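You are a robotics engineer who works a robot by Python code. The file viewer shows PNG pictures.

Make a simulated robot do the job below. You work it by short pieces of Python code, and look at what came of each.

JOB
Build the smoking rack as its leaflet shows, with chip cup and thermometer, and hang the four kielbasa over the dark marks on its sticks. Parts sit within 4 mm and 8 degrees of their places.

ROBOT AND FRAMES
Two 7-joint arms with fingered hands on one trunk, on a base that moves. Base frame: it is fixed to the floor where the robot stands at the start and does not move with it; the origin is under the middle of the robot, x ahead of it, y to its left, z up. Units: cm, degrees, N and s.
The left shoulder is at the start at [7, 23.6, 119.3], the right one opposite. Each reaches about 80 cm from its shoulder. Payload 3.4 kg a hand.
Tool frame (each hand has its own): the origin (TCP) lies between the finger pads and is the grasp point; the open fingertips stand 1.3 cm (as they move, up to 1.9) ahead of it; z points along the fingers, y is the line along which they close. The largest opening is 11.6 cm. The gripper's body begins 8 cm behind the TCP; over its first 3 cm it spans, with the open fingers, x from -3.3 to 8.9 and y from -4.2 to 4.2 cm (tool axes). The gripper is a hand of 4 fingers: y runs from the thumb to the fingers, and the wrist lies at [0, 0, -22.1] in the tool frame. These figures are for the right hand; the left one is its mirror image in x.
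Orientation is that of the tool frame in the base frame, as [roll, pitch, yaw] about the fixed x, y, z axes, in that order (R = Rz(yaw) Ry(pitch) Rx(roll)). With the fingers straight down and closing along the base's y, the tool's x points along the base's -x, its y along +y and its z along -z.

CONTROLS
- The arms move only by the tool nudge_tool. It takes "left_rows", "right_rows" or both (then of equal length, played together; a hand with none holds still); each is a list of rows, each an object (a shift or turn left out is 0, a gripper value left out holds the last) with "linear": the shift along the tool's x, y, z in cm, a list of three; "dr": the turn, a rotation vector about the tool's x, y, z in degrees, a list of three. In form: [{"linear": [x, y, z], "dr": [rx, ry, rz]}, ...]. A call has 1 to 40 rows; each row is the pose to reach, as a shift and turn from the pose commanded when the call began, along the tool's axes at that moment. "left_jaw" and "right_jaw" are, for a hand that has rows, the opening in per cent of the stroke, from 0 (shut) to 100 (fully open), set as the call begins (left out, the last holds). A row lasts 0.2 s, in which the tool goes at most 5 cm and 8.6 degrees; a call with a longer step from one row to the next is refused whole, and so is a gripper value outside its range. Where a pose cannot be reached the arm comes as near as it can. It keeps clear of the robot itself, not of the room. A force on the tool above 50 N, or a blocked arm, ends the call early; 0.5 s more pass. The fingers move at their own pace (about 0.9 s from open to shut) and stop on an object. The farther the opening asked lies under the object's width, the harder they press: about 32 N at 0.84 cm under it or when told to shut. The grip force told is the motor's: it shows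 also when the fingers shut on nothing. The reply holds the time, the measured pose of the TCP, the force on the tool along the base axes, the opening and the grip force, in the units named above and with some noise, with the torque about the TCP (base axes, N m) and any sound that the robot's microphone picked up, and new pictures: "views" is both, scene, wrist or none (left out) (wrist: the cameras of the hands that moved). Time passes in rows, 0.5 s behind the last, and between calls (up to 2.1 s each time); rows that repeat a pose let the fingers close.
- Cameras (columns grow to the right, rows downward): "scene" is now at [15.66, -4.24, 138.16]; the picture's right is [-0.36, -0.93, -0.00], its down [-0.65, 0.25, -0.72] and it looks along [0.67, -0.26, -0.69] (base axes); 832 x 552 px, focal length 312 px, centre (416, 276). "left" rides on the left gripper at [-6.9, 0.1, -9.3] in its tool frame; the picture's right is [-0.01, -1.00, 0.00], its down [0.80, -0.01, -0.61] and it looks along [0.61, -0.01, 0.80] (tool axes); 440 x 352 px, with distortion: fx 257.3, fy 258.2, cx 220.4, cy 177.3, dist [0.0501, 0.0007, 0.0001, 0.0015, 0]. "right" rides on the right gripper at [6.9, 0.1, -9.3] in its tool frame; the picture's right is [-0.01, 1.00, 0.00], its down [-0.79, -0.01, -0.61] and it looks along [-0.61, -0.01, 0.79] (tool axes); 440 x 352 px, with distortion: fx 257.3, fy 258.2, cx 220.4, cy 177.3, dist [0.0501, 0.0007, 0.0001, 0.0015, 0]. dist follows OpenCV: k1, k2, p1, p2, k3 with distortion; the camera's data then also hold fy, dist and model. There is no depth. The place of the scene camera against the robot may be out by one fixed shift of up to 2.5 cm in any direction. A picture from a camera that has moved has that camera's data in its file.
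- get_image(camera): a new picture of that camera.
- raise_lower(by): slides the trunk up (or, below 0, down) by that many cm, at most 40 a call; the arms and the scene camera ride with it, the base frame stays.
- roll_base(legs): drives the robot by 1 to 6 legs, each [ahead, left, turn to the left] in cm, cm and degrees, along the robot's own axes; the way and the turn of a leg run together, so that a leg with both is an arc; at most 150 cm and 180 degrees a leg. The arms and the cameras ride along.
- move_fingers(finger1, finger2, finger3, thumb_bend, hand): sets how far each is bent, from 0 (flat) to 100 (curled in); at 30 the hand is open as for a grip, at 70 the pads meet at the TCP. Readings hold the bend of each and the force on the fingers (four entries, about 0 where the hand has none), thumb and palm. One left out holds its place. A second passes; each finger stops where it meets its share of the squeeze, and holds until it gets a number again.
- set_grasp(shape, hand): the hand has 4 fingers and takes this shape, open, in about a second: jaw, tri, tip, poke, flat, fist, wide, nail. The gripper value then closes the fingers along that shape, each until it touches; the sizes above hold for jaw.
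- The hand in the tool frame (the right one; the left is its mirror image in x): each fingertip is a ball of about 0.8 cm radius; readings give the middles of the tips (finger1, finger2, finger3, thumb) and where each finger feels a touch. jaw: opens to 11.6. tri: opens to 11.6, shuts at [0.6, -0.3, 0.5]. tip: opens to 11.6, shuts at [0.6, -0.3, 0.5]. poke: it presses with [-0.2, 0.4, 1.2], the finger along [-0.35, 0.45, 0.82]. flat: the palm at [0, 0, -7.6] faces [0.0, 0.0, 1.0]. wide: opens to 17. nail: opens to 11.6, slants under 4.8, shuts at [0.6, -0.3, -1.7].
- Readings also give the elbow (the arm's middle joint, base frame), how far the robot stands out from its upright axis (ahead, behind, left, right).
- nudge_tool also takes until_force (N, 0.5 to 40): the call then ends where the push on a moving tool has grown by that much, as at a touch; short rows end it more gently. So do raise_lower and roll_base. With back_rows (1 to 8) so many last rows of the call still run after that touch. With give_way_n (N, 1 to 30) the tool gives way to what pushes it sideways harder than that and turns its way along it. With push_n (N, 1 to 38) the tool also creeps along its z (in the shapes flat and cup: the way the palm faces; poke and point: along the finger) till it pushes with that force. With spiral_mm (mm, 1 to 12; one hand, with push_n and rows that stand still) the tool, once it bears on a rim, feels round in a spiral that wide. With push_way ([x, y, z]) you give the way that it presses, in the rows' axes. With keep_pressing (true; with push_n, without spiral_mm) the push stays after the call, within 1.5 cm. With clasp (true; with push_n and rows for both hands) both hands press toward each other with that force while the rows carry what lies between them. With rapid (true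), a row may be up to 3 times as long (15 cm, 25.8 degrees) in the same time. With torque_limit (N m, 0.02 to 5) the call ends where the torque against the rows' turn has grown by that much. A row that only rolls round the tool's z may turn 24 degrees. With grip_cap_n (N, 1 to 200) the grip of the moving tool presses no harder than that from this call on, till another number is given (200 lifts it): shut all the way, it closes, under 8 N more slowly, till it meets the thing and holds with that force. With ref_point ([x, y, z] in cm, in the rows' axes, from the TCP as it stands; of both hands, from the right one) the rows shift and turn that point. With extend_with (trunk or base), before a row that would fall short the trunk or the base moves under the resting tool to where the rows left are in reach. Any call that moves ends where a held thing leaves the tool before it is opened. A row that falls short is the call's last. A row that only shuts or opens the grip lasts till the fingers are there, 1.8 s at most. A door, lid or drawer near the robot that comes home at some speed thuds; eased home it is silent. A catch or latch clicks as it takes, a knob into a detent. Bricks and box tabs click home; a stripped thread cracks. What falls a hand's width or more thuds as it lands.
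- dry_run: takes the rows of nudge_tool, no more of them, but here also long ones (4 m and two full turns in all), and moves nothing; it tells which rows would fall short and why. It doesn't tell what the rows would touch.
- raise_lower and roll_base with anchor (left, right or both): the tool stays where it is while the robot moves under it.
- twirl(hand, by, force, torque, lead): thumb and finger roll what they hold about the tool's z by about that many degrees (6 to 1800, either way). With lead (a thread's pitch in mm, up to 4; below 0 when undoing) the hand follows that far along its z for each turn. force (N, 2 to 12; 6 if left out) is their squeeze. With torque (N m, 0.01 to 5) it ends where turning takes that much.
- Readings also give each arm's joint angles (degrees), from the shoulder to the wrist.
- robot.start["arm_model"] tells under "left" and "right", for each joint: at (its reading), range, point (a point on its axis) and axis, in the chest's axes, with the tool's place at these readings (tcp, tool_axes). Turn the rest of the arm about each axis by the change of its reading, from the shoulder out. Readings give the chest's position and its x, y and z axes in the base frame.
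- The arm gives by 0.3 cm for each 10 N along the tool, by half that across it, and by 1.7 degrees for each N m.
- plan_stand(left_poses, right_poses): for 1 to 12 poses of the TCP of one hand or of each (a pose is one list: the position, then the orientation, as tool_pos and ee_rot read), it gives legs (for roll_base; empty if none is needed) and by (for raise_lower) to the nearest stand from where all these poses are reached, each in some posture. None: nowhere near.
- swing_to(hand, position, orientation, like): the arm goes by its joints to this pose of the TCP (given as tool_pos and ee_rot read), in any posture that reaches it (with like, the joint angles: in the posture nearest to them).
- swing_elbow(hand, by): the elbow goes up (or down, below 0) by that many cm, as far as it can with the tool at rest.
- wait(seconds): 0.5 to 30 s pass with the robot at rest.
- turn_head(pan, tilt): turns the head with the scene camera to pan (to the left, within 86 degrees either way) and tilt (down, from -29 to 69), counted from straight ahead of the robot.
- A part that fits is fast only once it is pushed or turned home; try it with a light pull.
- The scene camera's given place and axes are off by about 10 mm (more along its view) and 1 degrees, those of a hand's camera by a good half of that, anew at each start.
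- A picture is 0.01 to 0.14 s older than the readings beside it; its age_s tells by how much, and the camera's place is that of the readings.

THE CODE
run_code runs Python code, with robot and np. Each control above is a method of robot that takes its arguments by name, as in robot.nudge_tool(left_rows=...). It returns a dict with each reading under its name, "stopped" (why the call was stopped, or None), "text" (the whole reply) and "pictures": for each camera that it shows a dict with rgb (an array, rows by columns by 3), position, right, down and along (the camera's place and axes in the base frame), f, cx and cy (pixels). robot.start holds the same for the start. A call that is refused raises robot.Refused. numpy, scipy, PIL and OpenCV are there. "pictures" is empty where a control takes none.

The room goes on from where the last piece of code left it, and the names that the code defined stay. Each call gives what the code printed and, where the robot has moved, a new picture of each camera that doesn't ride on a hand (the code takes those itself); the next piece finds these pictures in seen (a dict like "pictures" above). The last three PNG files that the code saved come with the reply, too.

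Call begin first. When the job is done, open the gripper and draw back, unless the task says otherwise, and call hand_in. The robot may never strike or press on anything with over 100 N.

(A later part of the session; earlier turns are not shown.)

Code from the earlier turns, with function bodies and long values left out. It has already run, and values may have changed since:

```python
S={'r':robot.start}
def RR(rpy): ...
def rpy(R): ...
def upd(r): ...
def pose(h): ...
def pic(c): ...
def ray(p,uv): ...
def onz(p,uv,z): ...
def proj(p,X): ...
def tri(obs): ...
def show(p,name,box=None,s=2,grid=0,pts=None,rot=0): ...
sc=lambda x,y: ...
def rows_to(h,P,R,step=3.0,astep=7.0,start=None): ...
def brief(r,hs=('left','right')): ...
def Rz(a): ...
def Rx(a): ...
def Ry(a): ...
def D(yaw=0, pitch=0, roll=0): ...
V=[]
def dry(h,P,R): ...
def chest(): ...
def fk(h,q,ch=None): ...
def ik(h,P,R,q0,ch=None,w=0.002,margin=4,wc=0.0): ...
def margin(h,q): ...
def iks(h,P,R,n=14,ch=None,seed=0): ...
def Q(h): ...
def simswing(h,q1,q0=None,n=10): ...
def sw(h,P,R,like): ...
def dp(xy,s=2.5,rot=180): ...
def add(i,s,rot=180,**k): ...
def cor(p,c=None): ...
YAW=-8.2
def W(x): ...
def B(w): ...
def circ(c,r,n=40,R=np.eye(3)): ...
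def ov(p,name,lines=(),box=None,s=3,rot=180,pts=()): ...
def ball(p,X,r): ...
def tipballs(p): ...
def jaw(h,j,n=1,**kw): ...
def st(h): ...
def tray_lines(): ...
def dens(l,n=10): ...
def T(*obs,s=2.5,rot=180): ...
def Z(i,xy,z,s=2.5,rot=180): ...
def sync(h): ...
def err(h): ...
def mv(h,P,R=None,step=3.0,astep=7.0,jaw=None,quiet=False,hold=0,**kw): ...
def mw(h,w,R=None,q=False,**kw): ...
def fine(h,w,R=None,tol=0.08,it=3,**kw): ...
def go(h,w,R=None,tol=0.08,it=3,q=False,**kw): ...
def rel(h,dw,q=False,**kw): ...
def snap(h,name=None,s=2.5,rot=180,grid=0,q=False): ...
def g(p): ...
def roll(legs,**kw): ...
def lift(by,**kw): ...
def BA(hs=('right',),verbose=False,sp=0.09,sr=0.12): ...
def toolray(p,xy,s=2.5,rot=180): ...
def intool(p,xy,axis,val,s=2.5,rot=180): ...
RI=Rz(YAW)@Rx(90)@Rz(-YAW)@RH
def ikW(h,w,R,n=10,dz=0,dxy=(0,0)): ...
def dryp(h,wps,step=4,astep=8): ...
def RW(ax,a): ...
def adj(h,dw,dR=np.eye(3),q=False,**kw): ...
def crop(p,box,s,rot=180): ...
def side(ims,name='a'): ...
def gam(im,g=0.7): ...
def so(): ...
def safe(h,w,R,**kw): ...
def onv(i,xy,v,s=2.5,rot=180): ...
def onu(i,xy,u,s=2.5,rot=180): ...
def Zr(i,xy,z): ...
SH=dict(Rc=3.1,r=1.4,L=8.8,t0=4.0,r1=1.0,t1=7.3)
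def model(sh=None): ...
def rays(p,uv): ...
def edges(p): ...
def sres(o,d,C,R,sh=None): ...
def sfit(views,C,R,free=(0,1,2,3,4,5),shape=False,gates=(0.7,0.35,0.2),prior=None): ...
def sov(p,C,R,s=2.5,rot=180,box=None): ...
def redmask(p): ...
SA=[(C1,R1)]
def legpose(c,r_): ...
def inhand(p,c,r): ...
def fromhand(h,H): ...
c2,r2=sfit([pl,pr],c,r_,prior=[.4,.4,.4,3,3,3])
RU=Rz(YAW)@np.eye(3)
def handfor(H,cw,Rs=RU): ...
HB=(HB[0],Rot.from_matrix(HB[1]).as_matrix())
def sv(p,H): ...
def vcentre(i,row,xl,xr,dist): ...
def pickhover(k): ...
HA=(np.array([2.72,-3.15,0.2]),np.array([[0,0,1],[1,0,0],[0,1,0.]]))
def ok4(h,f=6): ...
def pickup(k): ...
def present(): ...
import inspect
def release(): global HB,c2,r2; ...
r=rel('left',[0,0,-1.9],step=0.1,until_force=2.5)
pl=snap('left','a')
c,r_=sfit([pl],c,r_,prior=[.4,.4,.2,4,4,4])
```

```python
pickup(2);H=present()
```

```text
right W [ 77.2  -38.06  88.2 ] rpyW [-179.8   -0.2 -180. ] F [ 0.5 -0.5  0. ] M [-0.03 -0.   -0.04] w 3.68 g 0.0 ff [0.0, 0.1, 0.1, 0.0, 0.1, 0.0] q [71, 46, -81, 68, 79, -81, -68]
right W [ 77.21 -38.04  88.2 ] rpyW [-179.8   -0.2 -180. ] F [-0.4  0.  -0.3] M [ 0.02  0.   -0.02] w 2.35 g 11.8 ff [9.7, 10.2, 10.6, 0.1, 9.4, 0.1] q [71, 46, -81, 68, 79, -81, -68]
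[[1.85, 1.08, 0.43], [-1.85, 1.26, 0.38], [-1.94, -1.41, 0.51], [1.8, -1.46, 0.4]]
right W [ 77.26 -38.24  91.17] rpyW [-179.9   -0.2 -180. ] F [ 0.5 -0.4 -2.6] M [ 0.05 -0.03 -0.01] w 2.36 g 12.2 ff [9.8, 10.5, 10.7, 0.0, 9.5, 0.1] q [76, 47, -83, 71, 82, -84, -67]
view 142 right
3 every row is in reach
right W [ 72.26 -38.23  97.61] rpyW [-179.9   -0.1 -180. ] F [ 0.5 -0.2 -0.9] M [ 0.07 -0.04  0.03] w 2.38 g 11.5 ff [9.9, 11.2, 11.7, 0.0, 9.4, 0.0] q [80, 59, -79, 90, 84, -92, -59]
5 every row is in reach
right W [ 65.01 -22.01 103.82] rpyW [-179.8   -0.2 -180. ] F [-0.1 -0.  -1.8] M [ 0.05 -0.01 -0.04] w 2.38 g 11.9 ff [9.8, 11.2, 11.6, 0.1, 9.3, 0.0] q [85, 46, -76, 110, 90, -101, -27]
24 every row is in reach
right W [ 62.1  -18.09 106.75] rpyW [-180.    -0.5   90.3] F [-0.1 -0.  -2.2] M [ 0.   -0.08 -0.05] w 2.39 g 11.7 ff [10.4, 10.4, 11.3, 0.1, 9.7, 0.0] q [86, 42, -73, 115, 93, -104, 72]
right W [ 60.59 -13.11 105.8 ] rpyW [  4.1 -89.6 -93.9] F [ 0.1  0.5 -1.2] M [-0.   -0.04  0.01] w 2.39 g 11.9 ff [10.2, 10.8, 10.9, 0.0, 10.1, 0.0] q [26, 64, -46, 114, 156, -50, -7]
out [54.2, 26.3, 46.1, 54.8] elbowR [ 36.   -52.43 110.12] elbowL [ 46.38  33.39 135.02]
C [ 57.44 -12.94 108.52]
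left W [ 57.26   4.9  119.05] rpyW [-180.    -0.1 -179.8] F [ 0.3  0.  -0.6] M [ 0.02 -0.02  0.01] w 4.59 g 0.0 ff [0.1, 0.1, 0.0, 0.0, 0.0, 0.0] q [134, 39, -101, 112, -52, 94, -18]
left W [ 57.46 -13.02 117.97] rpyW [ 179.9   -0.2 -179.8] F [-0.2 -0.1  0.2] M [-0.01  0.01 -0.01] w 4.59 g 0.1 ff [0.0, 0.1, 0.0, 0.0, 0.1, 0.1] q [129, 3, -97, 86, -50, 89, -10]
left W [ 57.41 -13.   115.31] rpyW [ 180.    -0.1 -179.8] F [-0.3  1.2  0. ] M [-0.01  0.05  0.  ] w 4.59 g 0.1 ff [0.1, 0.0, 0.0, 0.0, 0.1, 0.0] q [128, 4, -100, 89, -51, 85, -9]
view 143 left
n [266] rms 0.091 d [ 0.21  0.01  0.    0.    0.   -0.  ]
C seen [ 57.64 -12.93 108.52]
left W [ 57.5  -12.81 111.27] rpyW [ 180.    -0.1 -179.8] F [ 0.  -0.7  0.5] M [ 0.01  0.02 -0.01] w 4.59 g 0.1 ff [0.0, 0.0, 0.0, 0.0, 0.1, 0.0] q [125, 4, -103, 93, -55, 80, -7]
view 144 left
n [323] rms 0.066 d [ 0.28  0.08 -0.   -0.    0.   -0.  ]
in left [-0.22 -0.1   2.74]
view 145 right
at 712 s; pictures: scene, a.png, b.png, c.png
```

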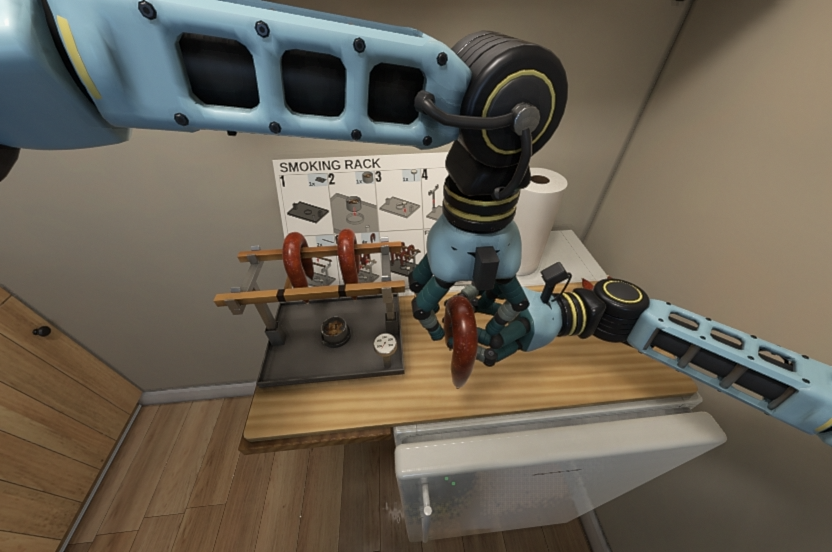

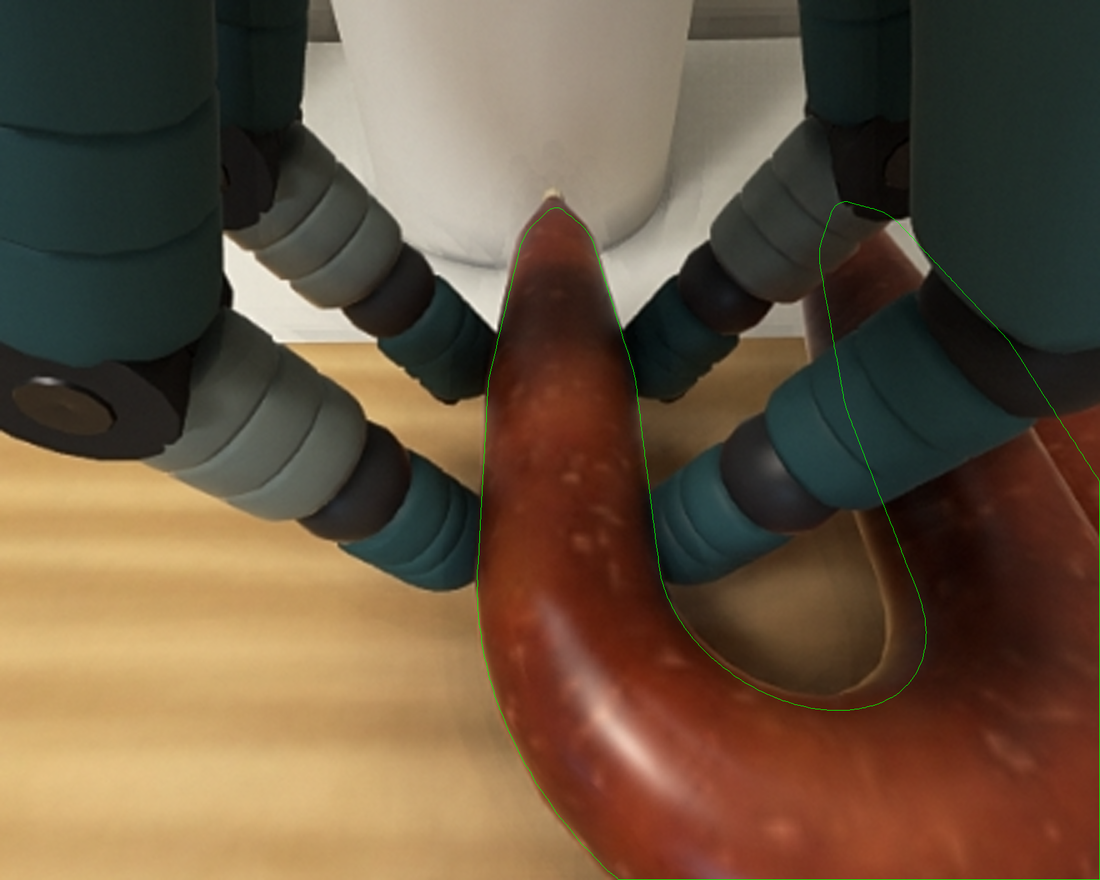

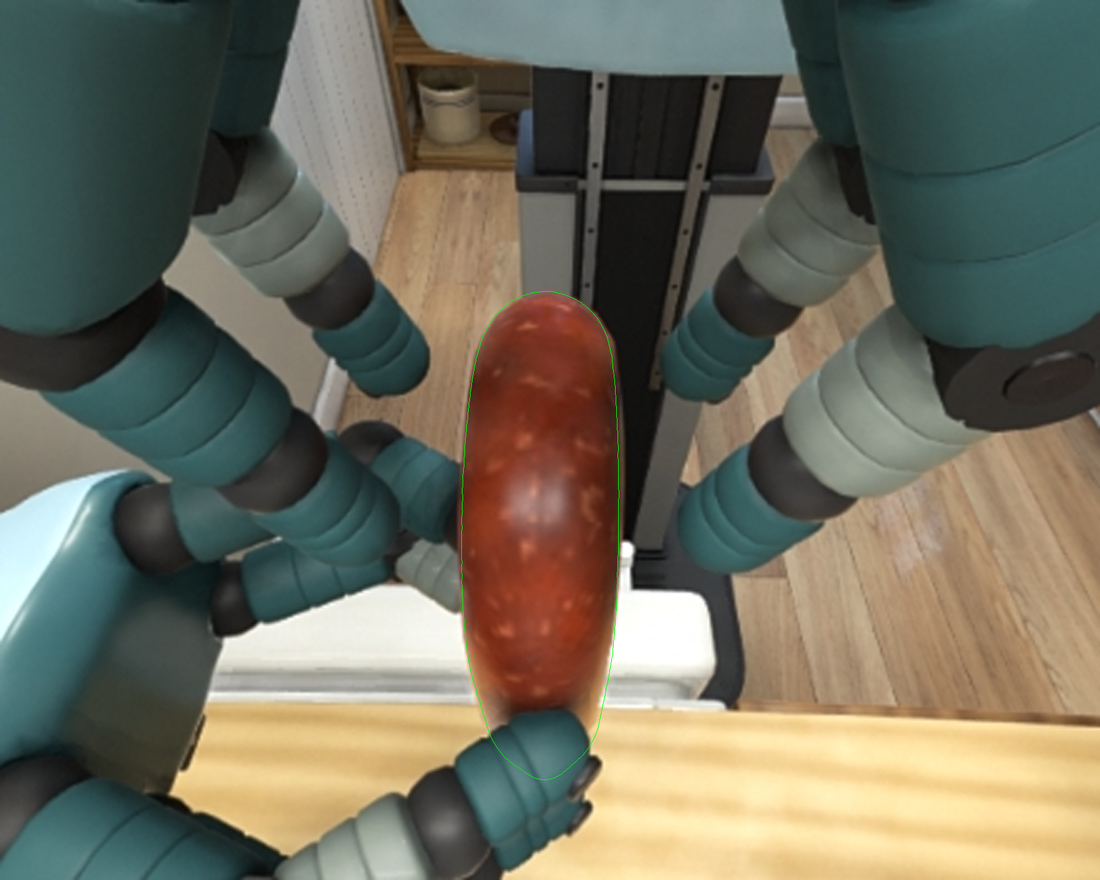

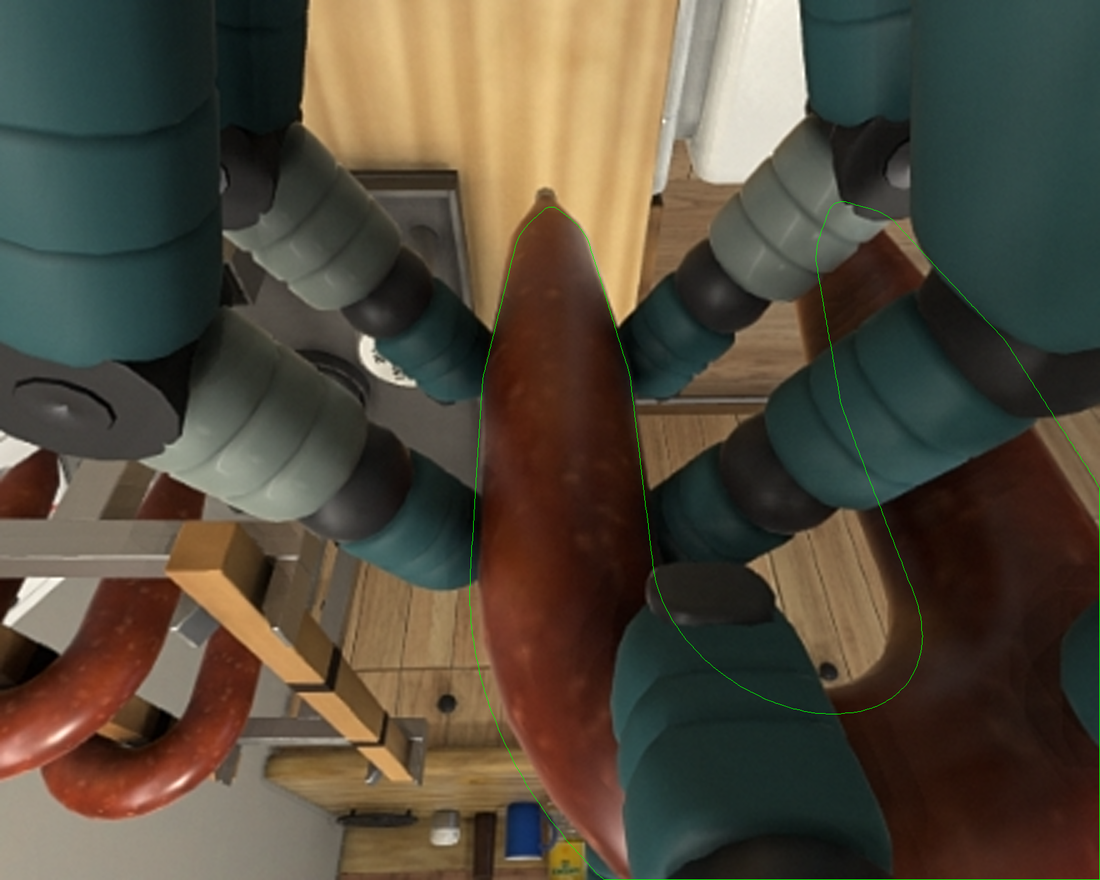

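```python
adj('left',[0.2,-0.05,0.2])
jaw('left',0,1,grip_cap_n=12); upd(robot.wait(seconds=1));st('left');assert ok4('left')
release()
```

```text
left W [ 57.72 -13.11 111.57] rpyW [ 180.    -0.2 -179.8] F [-0.5  0.4 -0.2] M [-0.03 -0.02  0.04] w 4.59 g 0.0 ff [0.1, 0.1, 0.1, 0.1, 0.0, 0.0] q [125, 3, -102, 92, -55, 80, -8]
left W [ 57.73 -13.1  111.56] rpyW [ 179.9   -0.1 -179.7] F [-0.7  0.2  0.8] M [ 0.03 -0.06 -0.03] w 2.31 g 11.7 ff [10.5, 10.4, 10.2, 0.0, 9.4, 0.1] q [125, 3, -102, 92, -55, 80, -8]
right W [ 60.57 -13.14 105.85] rpyW [-13.5 -89.6 -76.3] F [-1.8  0.6 -0.5] M [0.03 0.   0.02] w 3.56 g 0.1 ff [0.1, 0.0, 1.2, 0.0, 0.4, 0.0] q [26, 64, -46, 114, 156, -50, -7]
right W [ 60.53 -17.15 105.85] rpyW [ -8.7 -89.6 -81.3] F [-1.   0.9  0. ] M [ 0.01  0.01 -0.01] w 3.61 g 0.0 ff [0.1, 0.0, 0.1, 0.0, 0.0, 0.2] q [15, 65, -33, 111, 155, -57, -6]
right W [ 59.68 -24.07 105.83] rpyW [-19.1 -89.6 -70.9] F [ 0.4 -0.5 -0.6] M [0.03 0.01 0.02] w 3.49 g 0.0 ff [0.1, 0.0, 0.1, 0.0, 0.0, 0.0] q [-3, 65, -10, 107, 154, -70, -5]
view 146 left
view 147 right
n [242, 262] rms 0.073 d [-0.91 -0.11 -0.53 -0.19 -6.61 -0.83]
[ 1.24 -0.09  3.43] [ 56.53 -13.1  108.05] [-0.6  -6.54 -0.67]
False
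at 723 s; pictures: scene, a.png, b.png
```

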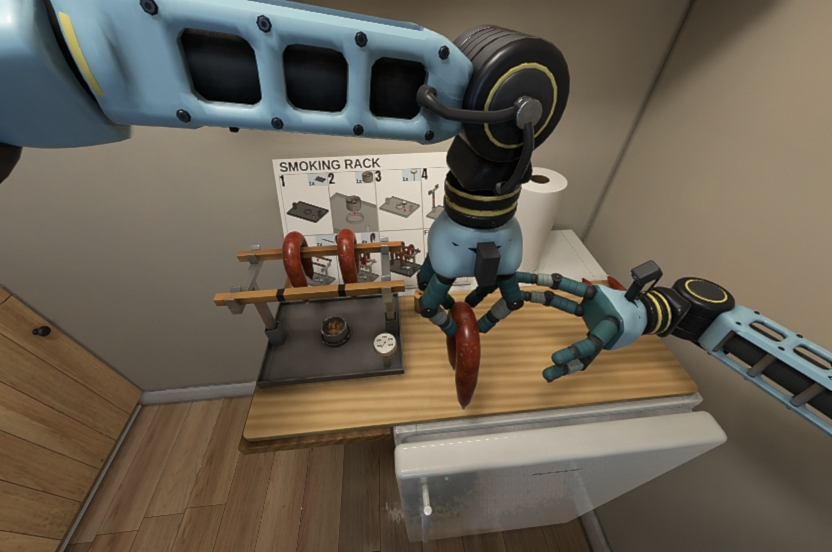

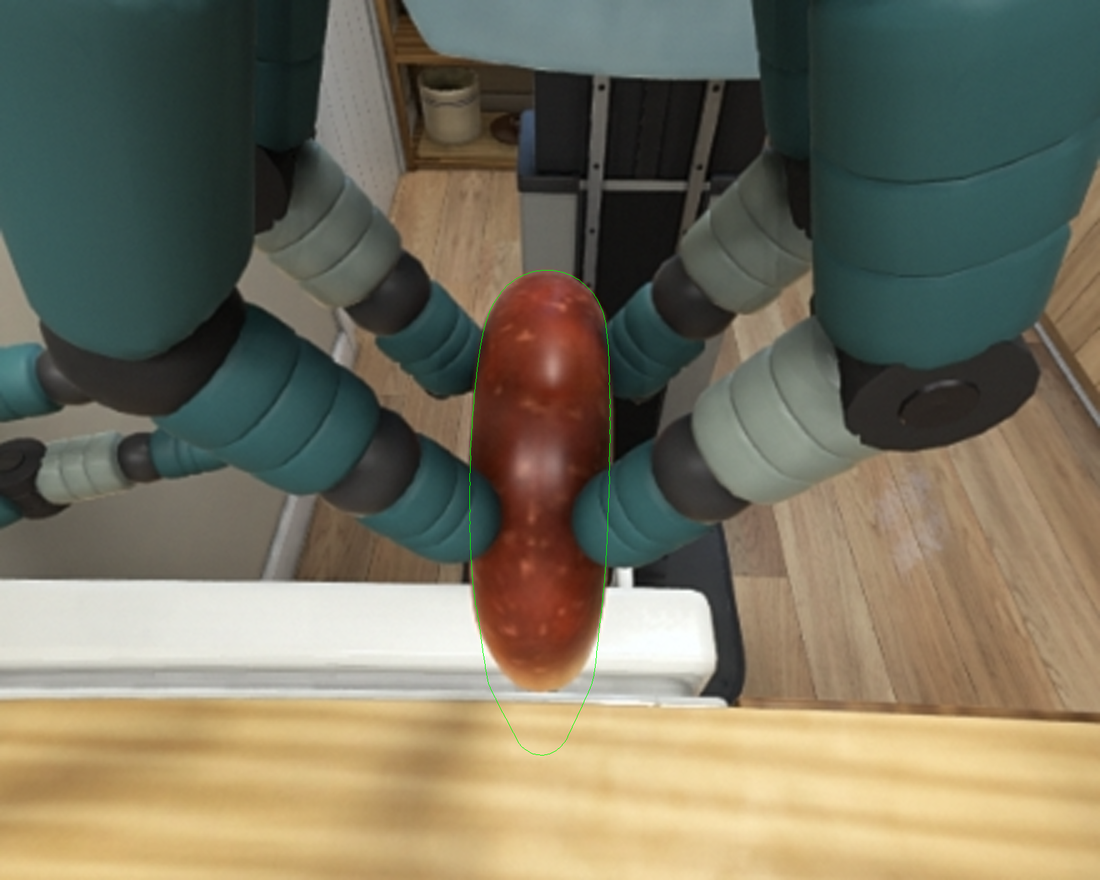

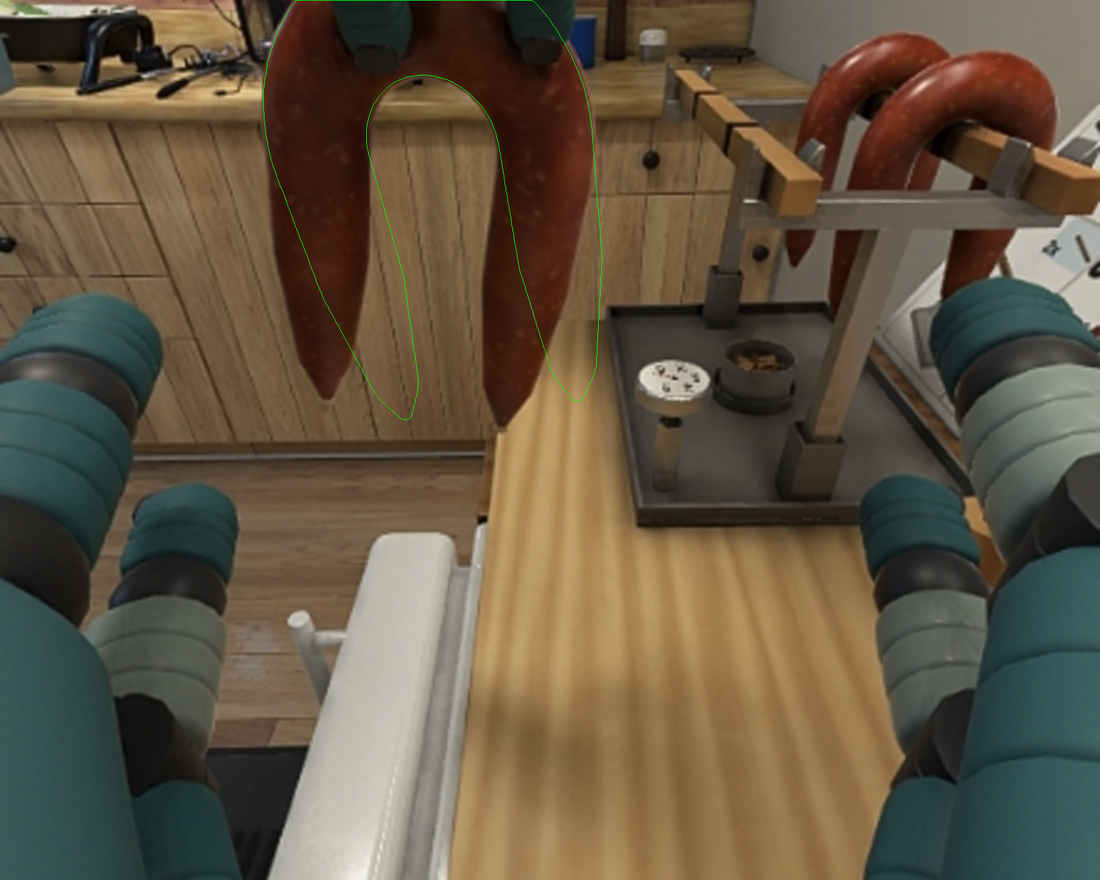

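```python
st('left');print(S['r']['left_fingertips'],S['r'].get('left_touch'),S['r'].get('left_finger bends'))
print(S['r']['text'])
c0=B([56.4,-13.1,108.1]);R0=RW([0,1,0],10)@RU
c2,r2=sfit([V[146],V[147]],c0,R0,prior=[.6,.4,.6,4,8,4],gates=(1.0,0.7,0.35,0.2));HB=inhand(V[146],c2,r2);print(HB[0],W(c2),rpy(Rz(-YAW)@r2@RU.T@Rz(YAW)))
sov(V[146],c2,r2).save('a.png'); sov(V[147],c2,r2,rot=0).save('b.png')
```

```text
left W [ 57.78 -13.   111.47] rpyW [-180.    -0.2 -179.8] F [-0.4  0.7 -0.1] M [-0.05 -0.04  0.  ] w 1.95 g 8.4 ff [1.4, 9.3, 9.5, 0.1, 1.4, 0.1] q [125, 3, -102, 92, -55, 80, -8]
[[-1.85, 1.38, 0.33], [1.88, 1.68, 0.37], [1.86, -1.84, 0.37], [-1.77, -1.42, 0.31]] [[-1.48, 0.95, 0.75], [1.88, 1.26, 0.45], [1.93, -1.26, 0.45], [-1.45, -0.94, 0.56]] None
time_s: 723.0
left_tool_pos: [55.33, -21.11, 111.47]
left_ee_rot: [-180.0, -0.2, 172.0]
left_force: [-0.3, 0.7, -0.1]
left_mean force: [0.28, 0.02, 0.3]
left_moment: [-0.05, -0.03, 0.0]
left_width: 1.95
left_grasp_force: 8.4
left_shape: jaw
left_bend: [67.0, 64.0, 63.0, 64.0]
left_finger forces: [1.4, 9.3, 9.5, 0.1, 1.4, 0.1]
left_fingertips: [[-1.85, 1.38, 0.33], [1.88, 1.68, 0.37], [1.86, -1.84, 0.37], [-1.77, -1.42, 0.31]]
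left_touch: [[-1.48, 0.95, 0.75], [1.88, 1.26, 0.45], [1.93, -1.26, 0.45], [-1.45, -0.94, 0.56]]
left_joint angles: [125.3, 3.4, -102.5, 92.2, -54.6, 80.5, -7.8]
left_elbow: [52.79, 9.48, 136.96]
right_tool_pos: [55.65, -32.34, 105.84]
right_ee_rot: [-13.4, -89.6, -84.7]
right_force: [0.1, 0.9, -0.4]
right_mean force: [0.45, 0.16, -0.31]
right_moment: [-0.02, 0.03, 0.01]
right_width: 11.58
right_grasp_force: 0.0
right_shape: jaw
right_bend: [30.0, 30.0, 30.0, 25.0]
right_finger forces: [0.1, 0.1, 0.0, 0.0, 0.0, 0.1]
right_fingertips: [[1.95, 6.61, 0.55], [-1.93, 6.61, 0.42], [-1.93, -6.6, 0.53], [1.82, -6.66, 0.55]]
right_joint angles: [-2.8, 64.8, -10.5, 107.1, 153.9, -70.4, -4.9]
right_elbow: [22.37, -57.39, 109.21]
trunk travel left (down, up): [-72.4, 21.6]
robot x, y, heading: [19.97, -8.5, -8.3]
stands out: [46.2, 26.3, 29.4, 55.5]
chest position: [20.38, -8.86, 121.8]
chest axes: [[0.9893, -0.1459, -0.0023], [0.1459, 0.9893, 0.0016], [0.002, -0.0019, 1.0]]
head pan, tilt: [-5.0, 45.0]
Traceback (most recent call last):
  File "code113", line 3, in <module>
    c0=B([56.4,-13.1,108.1]);R0=RW([0,1,0],10)@RU
                                ~~^^^^^^^^^^^^
  File "code51", line 3, in RW
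    v=np.zeros(3);v['uvz'.index(ax)]=a;return Rot.from_rotvec(B(v),degrees=True).as_matrix()
                    ~~~~~~~~~~~^^^^
TypeError: index() argument 1 must be str, not list
at 723 s; pictures: none, as the robot has not moved
```

```python
c0=B([56.4,-13.1,108.1]);R0=RW('v',10)@RU
c2,r2=sfit([V[146],V[147]],c0,R0,prior=[.6,.4,.6,4,8,4],gates=(1.0,0.7,0.35,0.2));HB=inhand(V[146],c2,r2);print(HB[0],W(c2),rpy(Rz(-YAW)@r2@RU.T@Rz(YAW)))
sov(V[146],c2,r2).save('a.png'); sov(V[147],c2,r2,rot=0).save('b.png')
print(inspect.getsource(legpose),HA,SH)
```

```text
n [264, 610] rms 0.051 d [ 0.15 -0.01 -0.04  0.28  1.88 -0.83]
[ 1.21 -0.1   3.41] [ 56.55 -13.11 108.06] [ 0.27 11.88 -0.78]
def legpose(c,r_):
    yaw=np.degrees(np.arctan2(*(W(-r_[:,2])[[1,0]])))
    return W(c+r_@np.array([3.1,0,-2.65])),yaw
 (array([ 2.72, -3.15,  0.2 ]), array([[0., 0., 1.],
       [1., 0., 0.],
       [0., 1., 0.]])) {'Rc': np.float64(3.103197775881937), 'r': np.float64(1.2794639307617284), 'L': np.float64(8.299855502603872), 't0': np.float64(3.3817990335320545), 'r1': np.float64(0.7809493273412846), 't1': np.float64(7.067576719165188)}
at 723 s; pictures: a.png, b.png
```

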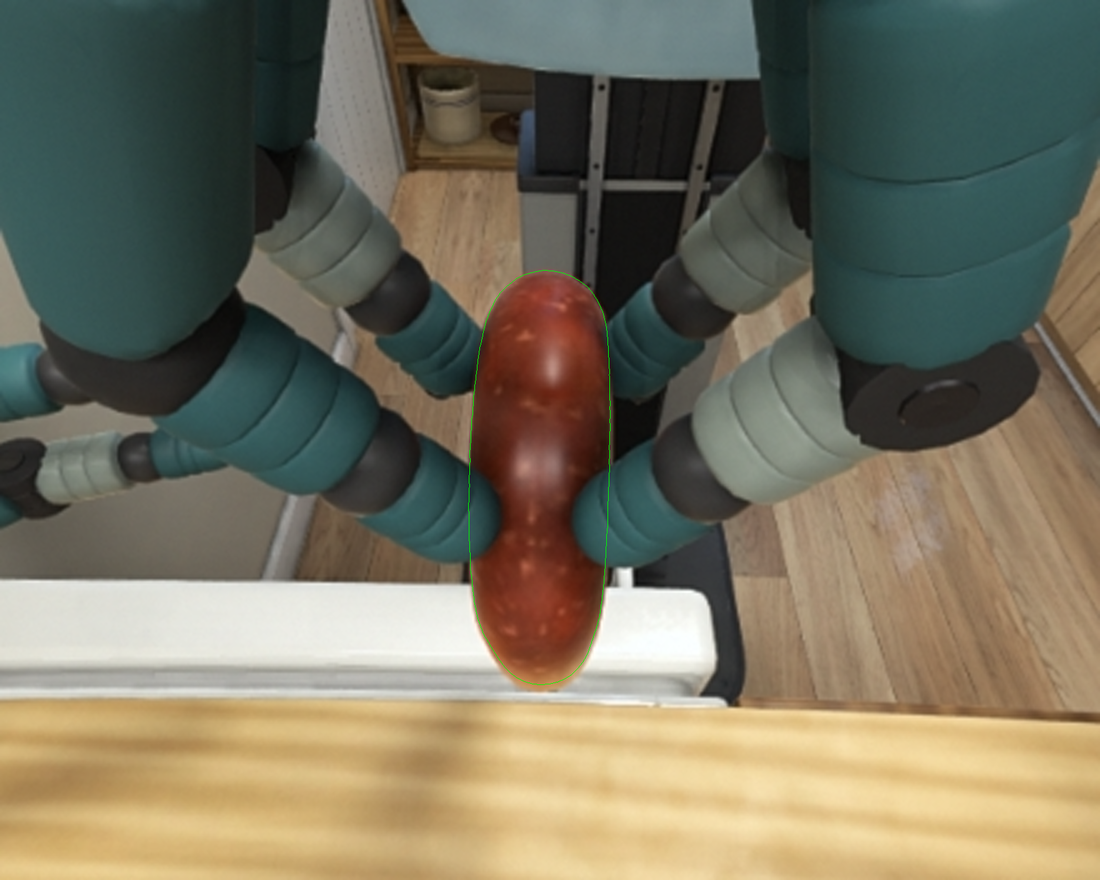

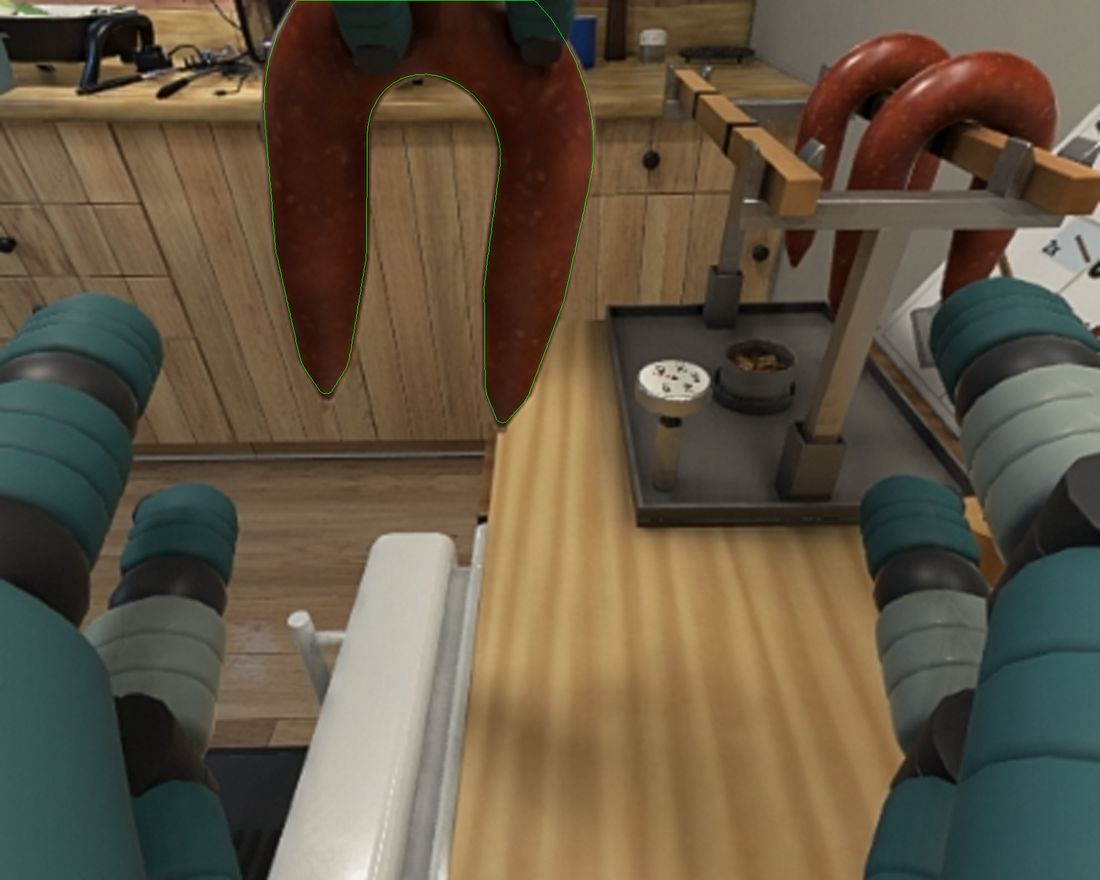

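```python
pl=snap('left');pr=snap('right');st('left');print(S['r']['left_fingertips'],S['r'].get('left_touch'))
c2,r2=sfit([pl,pr],c2,r2,prior=[.6,.4,.6,4,8,4]);HB=inhand(pl,c2,r2);print(HB[0],W(c2),rpy(Rz(-YAW)@r2@RU.T@Rz(YAW)))
tw,tR=handfor(HB,[68.9,11.5,115.2]);print(tw,rpy(Rz(-YAW)@tR))
print(dryp('left',[([57.5,-12.7,118],D(0)),([57.5,11.5,118.5],tR),(tw,tR),(tw-[0,0,11.5],tR)])['text'])
```

```text
view 148 left
view 149 right
left W [ 57.78 -13.   111.47] rpyW [-180.    -0.2 -179.8] F [-0.6 -0.6 -0.3] M [ 0.01 -0.04  0.  ] w 1.96 g 8.0 ff [1.6, 9.5, 10.0, 0.0, 1.2, 0.1] q [125, 3, -102, 92, -55, 80, -8]
[[-1.85, 1.38, 0.33], [1.88, 1.68, 0.37], [1.86, -1.84, 0.37], [-1.77, -1.42, 0.31]] [[-1.52, 0.92, 0.75], [1.96, 1.33, 0.35], [1.78, -1.23, 0.41], [-1.48, -0.88, 0.54]]
n [265, 615] rms 0.051 d [-0.01 -0.   -0.01 -0.12  0.33 -0.24]
[ 1.22 -0.1   3.42] [ 56.54 -13.11 108.05] [ 0.14 12.21 -1.04]
[ 69.38  11.64 118.8 ] [-179.59   12.   -178.7 ]
15 every row is in reach
every row is in reach
left fingertips at the last pose, as now bent (base frame): [[72.3, 2.7, 107.4], [68.7, 3.5, 106.5], [68.3, 0.1, 106.5], [71.9, 0.0, 107.4]]
at 724 s; pictures: scene
```

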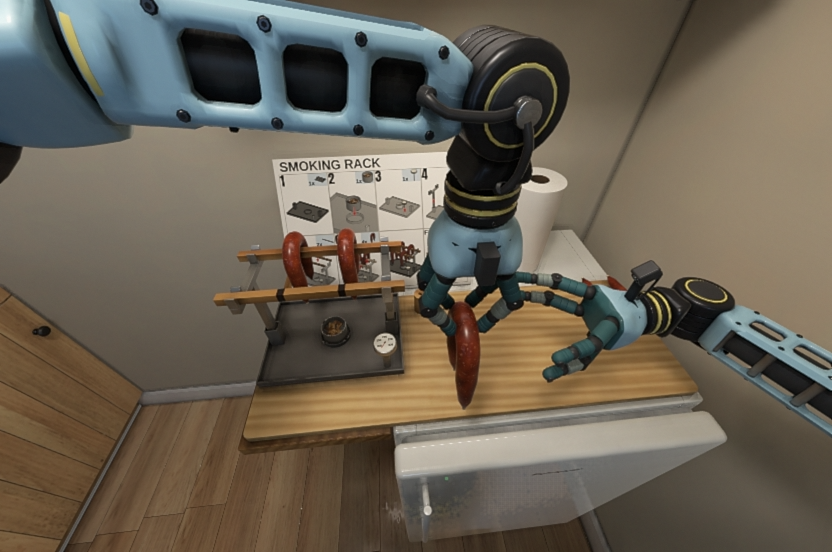

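```python
mw('left',[59,-12,118.8],D(0),step=1.2)
mw('left',[59,-4,118.8],tR,step=1.5,astep=2.5)
mw('left',[59,11.6,118.8],tR,step=2)
safe('right',[64,-20,109],RI);safe('right',[68.5,-15,108],RI)
pl=snap('left');pr=snap('right');st('left');print(S['r']['left_fingertips'])
c2,r2=sfit([pl,pr],*fromhand('left',HB),prior=[.4,.3,.4,3,8,3]);HB2=inhand(pl,c2,r2);print(HB2[0],W(c2),rpy(Rz(-YAW)@r2@RU.T@Rz(YAW)))
sov(pl,c2,r2).save('a.png'); sov(pr,c2,r2,rot=0).save('b.png')
```

```text
left W [ 59.08 -12.03 118.89] rpyW [-180.    -0.2 -179.8] F [ 0.2 -0.3 -1.3] M [-0.07 -0.02  0.02] w 1.85 g 11.6 ff [3.3, 11.7, 11.9, 0.1, 3.0, 0.0] q [130, 4, -98, 84, -50, 90, -13]
left W [ 58.96  -3.97 118.88] rpyW [-179.5   11.8 -178.8] F [ 0.8 -0.4 -2. ] M [-0.02 -0.02 -0.02] w 1.87 g 11.9 ff [2.0, 12.5, 12.8, 0.1, 1.7, 0.0] q [137, 23, -101, 108, -58, 84, -8]
left W [ 59.16  11.75 118.78] rpyW [-179.4   11.8 -178.8] F [-0.8  0.2 -1.7] M [ 0.01 -0.02 -0.03] w 1.88 g 12.4 ff [1.6, 12.6, 12.9, 0.0, 1.4, 0.0] q [139, 55, -104, 123, -64, 92, -22]
2 every row is in reach
right W [ 64.17 -19.85 108.97] rpyW [-17.3 -89.7 -72.5] F [0.  0.5 1. ] M [-0.03  0.03 -0.02] w 11.58 g 0.1 ff [0.0, 0.0, 0.0, 0.0, 0.0, 0.1] q [14, 53, -16, 104, 142, -70, 10]
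2 every row is in reach
right W [ 68.51 -15.25 107.81] rpyW [-16.6 -89.6 -73.2] F [-0.2  0.3 -0.9] M [ 0.03 -0.03  0.  ] w 11.58 g 0.1 ff [0.1, 0.0, 0.0, 0.0, 0.0, 0.1] q [26, 42, -26, 94, 134, -68, 12]
view 150 left
view 151 right
left W [ 59.12  11.79 118.78] rpyW [-179.4   11.8 -178.7] F [ 0.2 -0.4 -1.9] M [-0.03 -0.02 -0.02] w 1.88 g 11.7 ff [1.6, 12.7, 12.8, 0.0, 1.3, 0.0] q [139, 55, -104, 123, -64, 92, -22]
[[-1.9, 1.08, 0.19], [1.88, 1.68, 0.37], [1.86, -1.84, 0.37], [-1.8, -1.15, 0.12]]
n [264, 228] rms 0.077 d [-0.37  0.01 -0.33 -0.42  3.28 -0.36]
[ 1.65 -0.09  3.67] [ 58.26  11.65 114.85] [-0.63  3.48 -0.41]
at 735 s; pictures: scene, a.png, b.png
```

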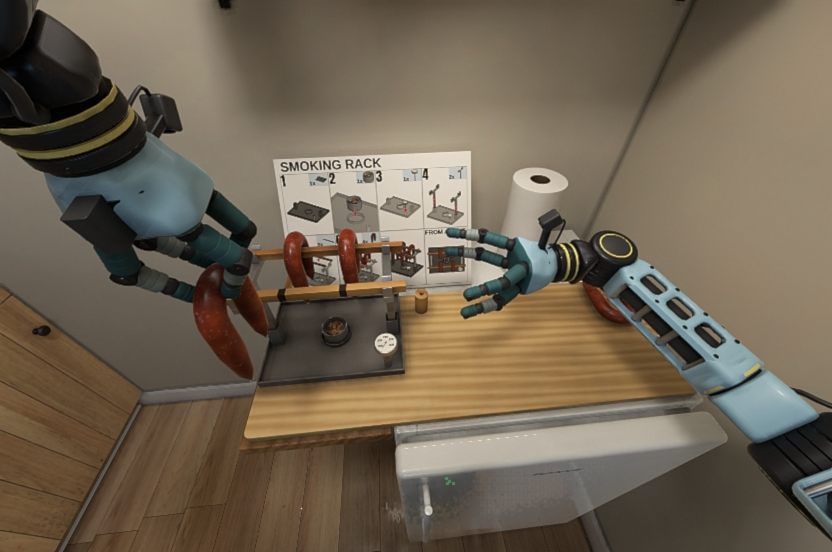

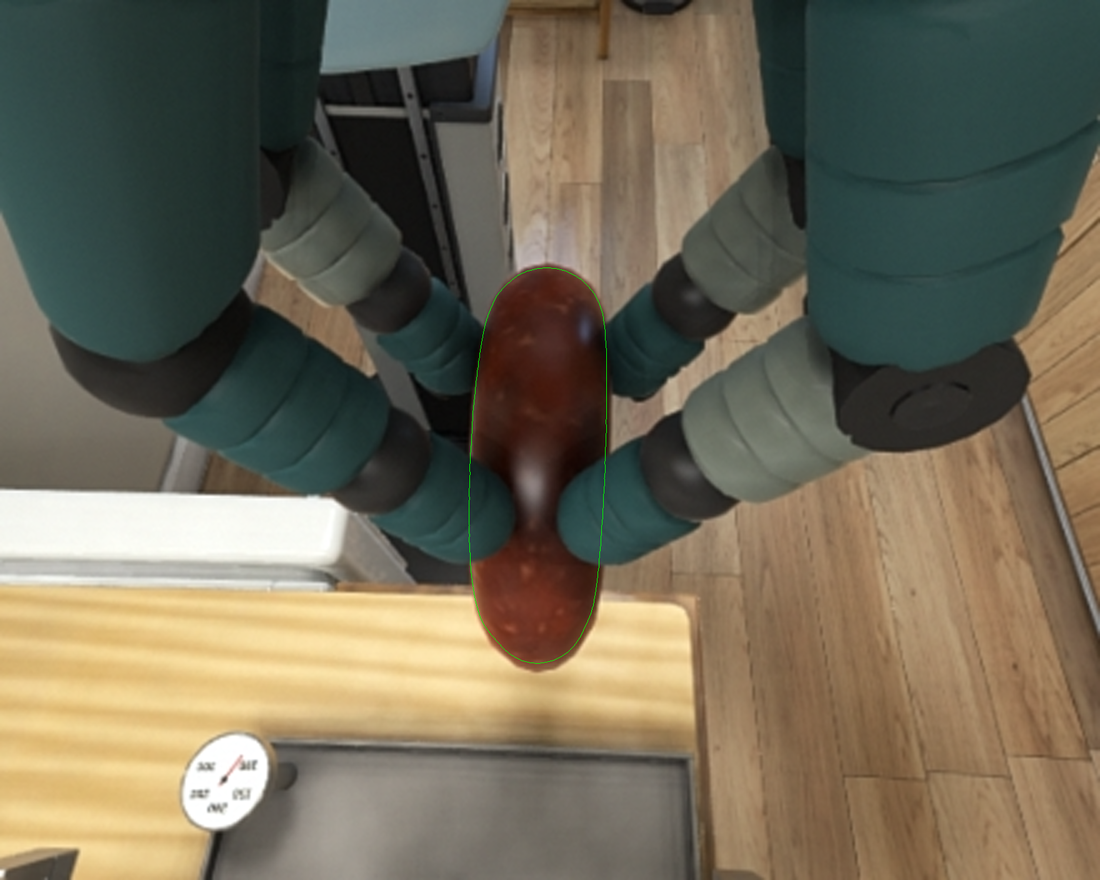

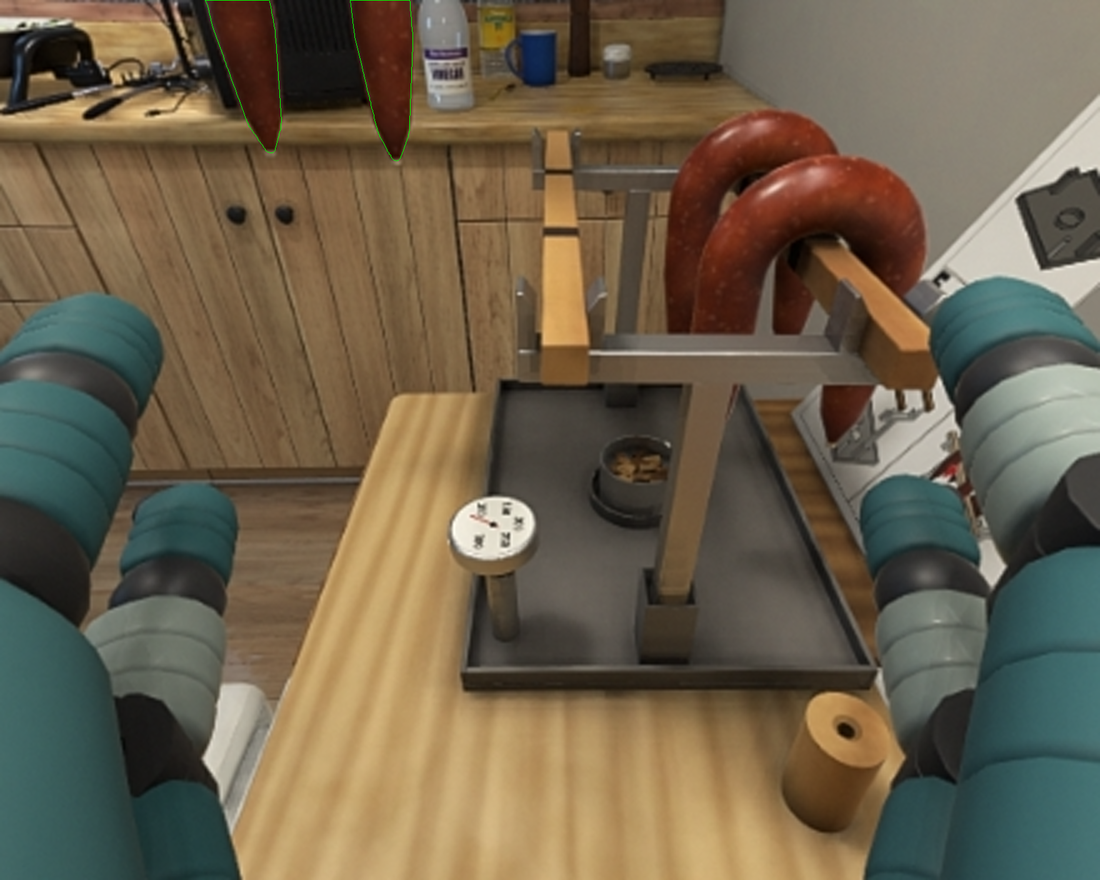

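```python
HB=HB2
tw,tR=handfor(HB,[68.9,11.5,115.3]);print(tw,rpy(Rz(-YAW)@tR))
assert 'every' in dryp('left',[(tw,tR),(tw-[0,0,11.7],tR)])['text']
go('left',tw,tR,step=1.5,astep=2,it=1,until_force=3)
pl=snap('left');pr=snap('right');st('left');print(S['r']['left_fingertips'])
c2,r2=sfit([pl,pr],*fromhand('left',HB),prior=[.4,.3,.4,3,8,3]);HB2=inhand(pl,c2,r2);print(HB2[0],W(c2),rpy(Rz(-YAW)@r2@RU.T@Rz(YAW)))
sov(pl,c2,r2).save('a.png'); sov(pr,c2,r2,rot=0).save('b.png')
```

```text
[ 69.52  11.61 119.27] [-179.94   15.3  -178.43]
6 every row is in reach
left W [ 69.56  11.63 119.25] rpyW [-179.8   15.2 -178.3] F [ 0.3 -0.1 -2.1] M [-0.01 -0.01 -0.01] w 1.88 g 12.3 ff [1.5, 12.4, 12.8, 0.0, 1.2, 0.0] q [133, 44, -108, 103, -71, 88, -33]
view 152 left
view 153 right
left W [ 69.56  11.63 119.26] rpyW [-179.8   15.2 -178.3] F [ 0.4  0.4 -1.1] M [-0.02 -0.03  0.  ] w 1.88 g 11.7 ff [1.6, 12.5, 12.8, 0.0, 1.0, 0.0] q [133, 44, -108, 103, -71, 88, -33]
[[-1.9, 1.08, 0.19], [1.88, 1.68, 0.37], [1.86, -1.84, 0.37], [-1.8, -1.15, 0.12]]
n [268, 218] rms 0.069 d [0.13 0.02 0.15 0.77 1.73 0.21]
[ 1.49 -0.07  3.54] [ 69.06  11.53 115.44] [0.63 1.82 0.32]
at 743 s; pictures: scene, a.png, b.png
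```

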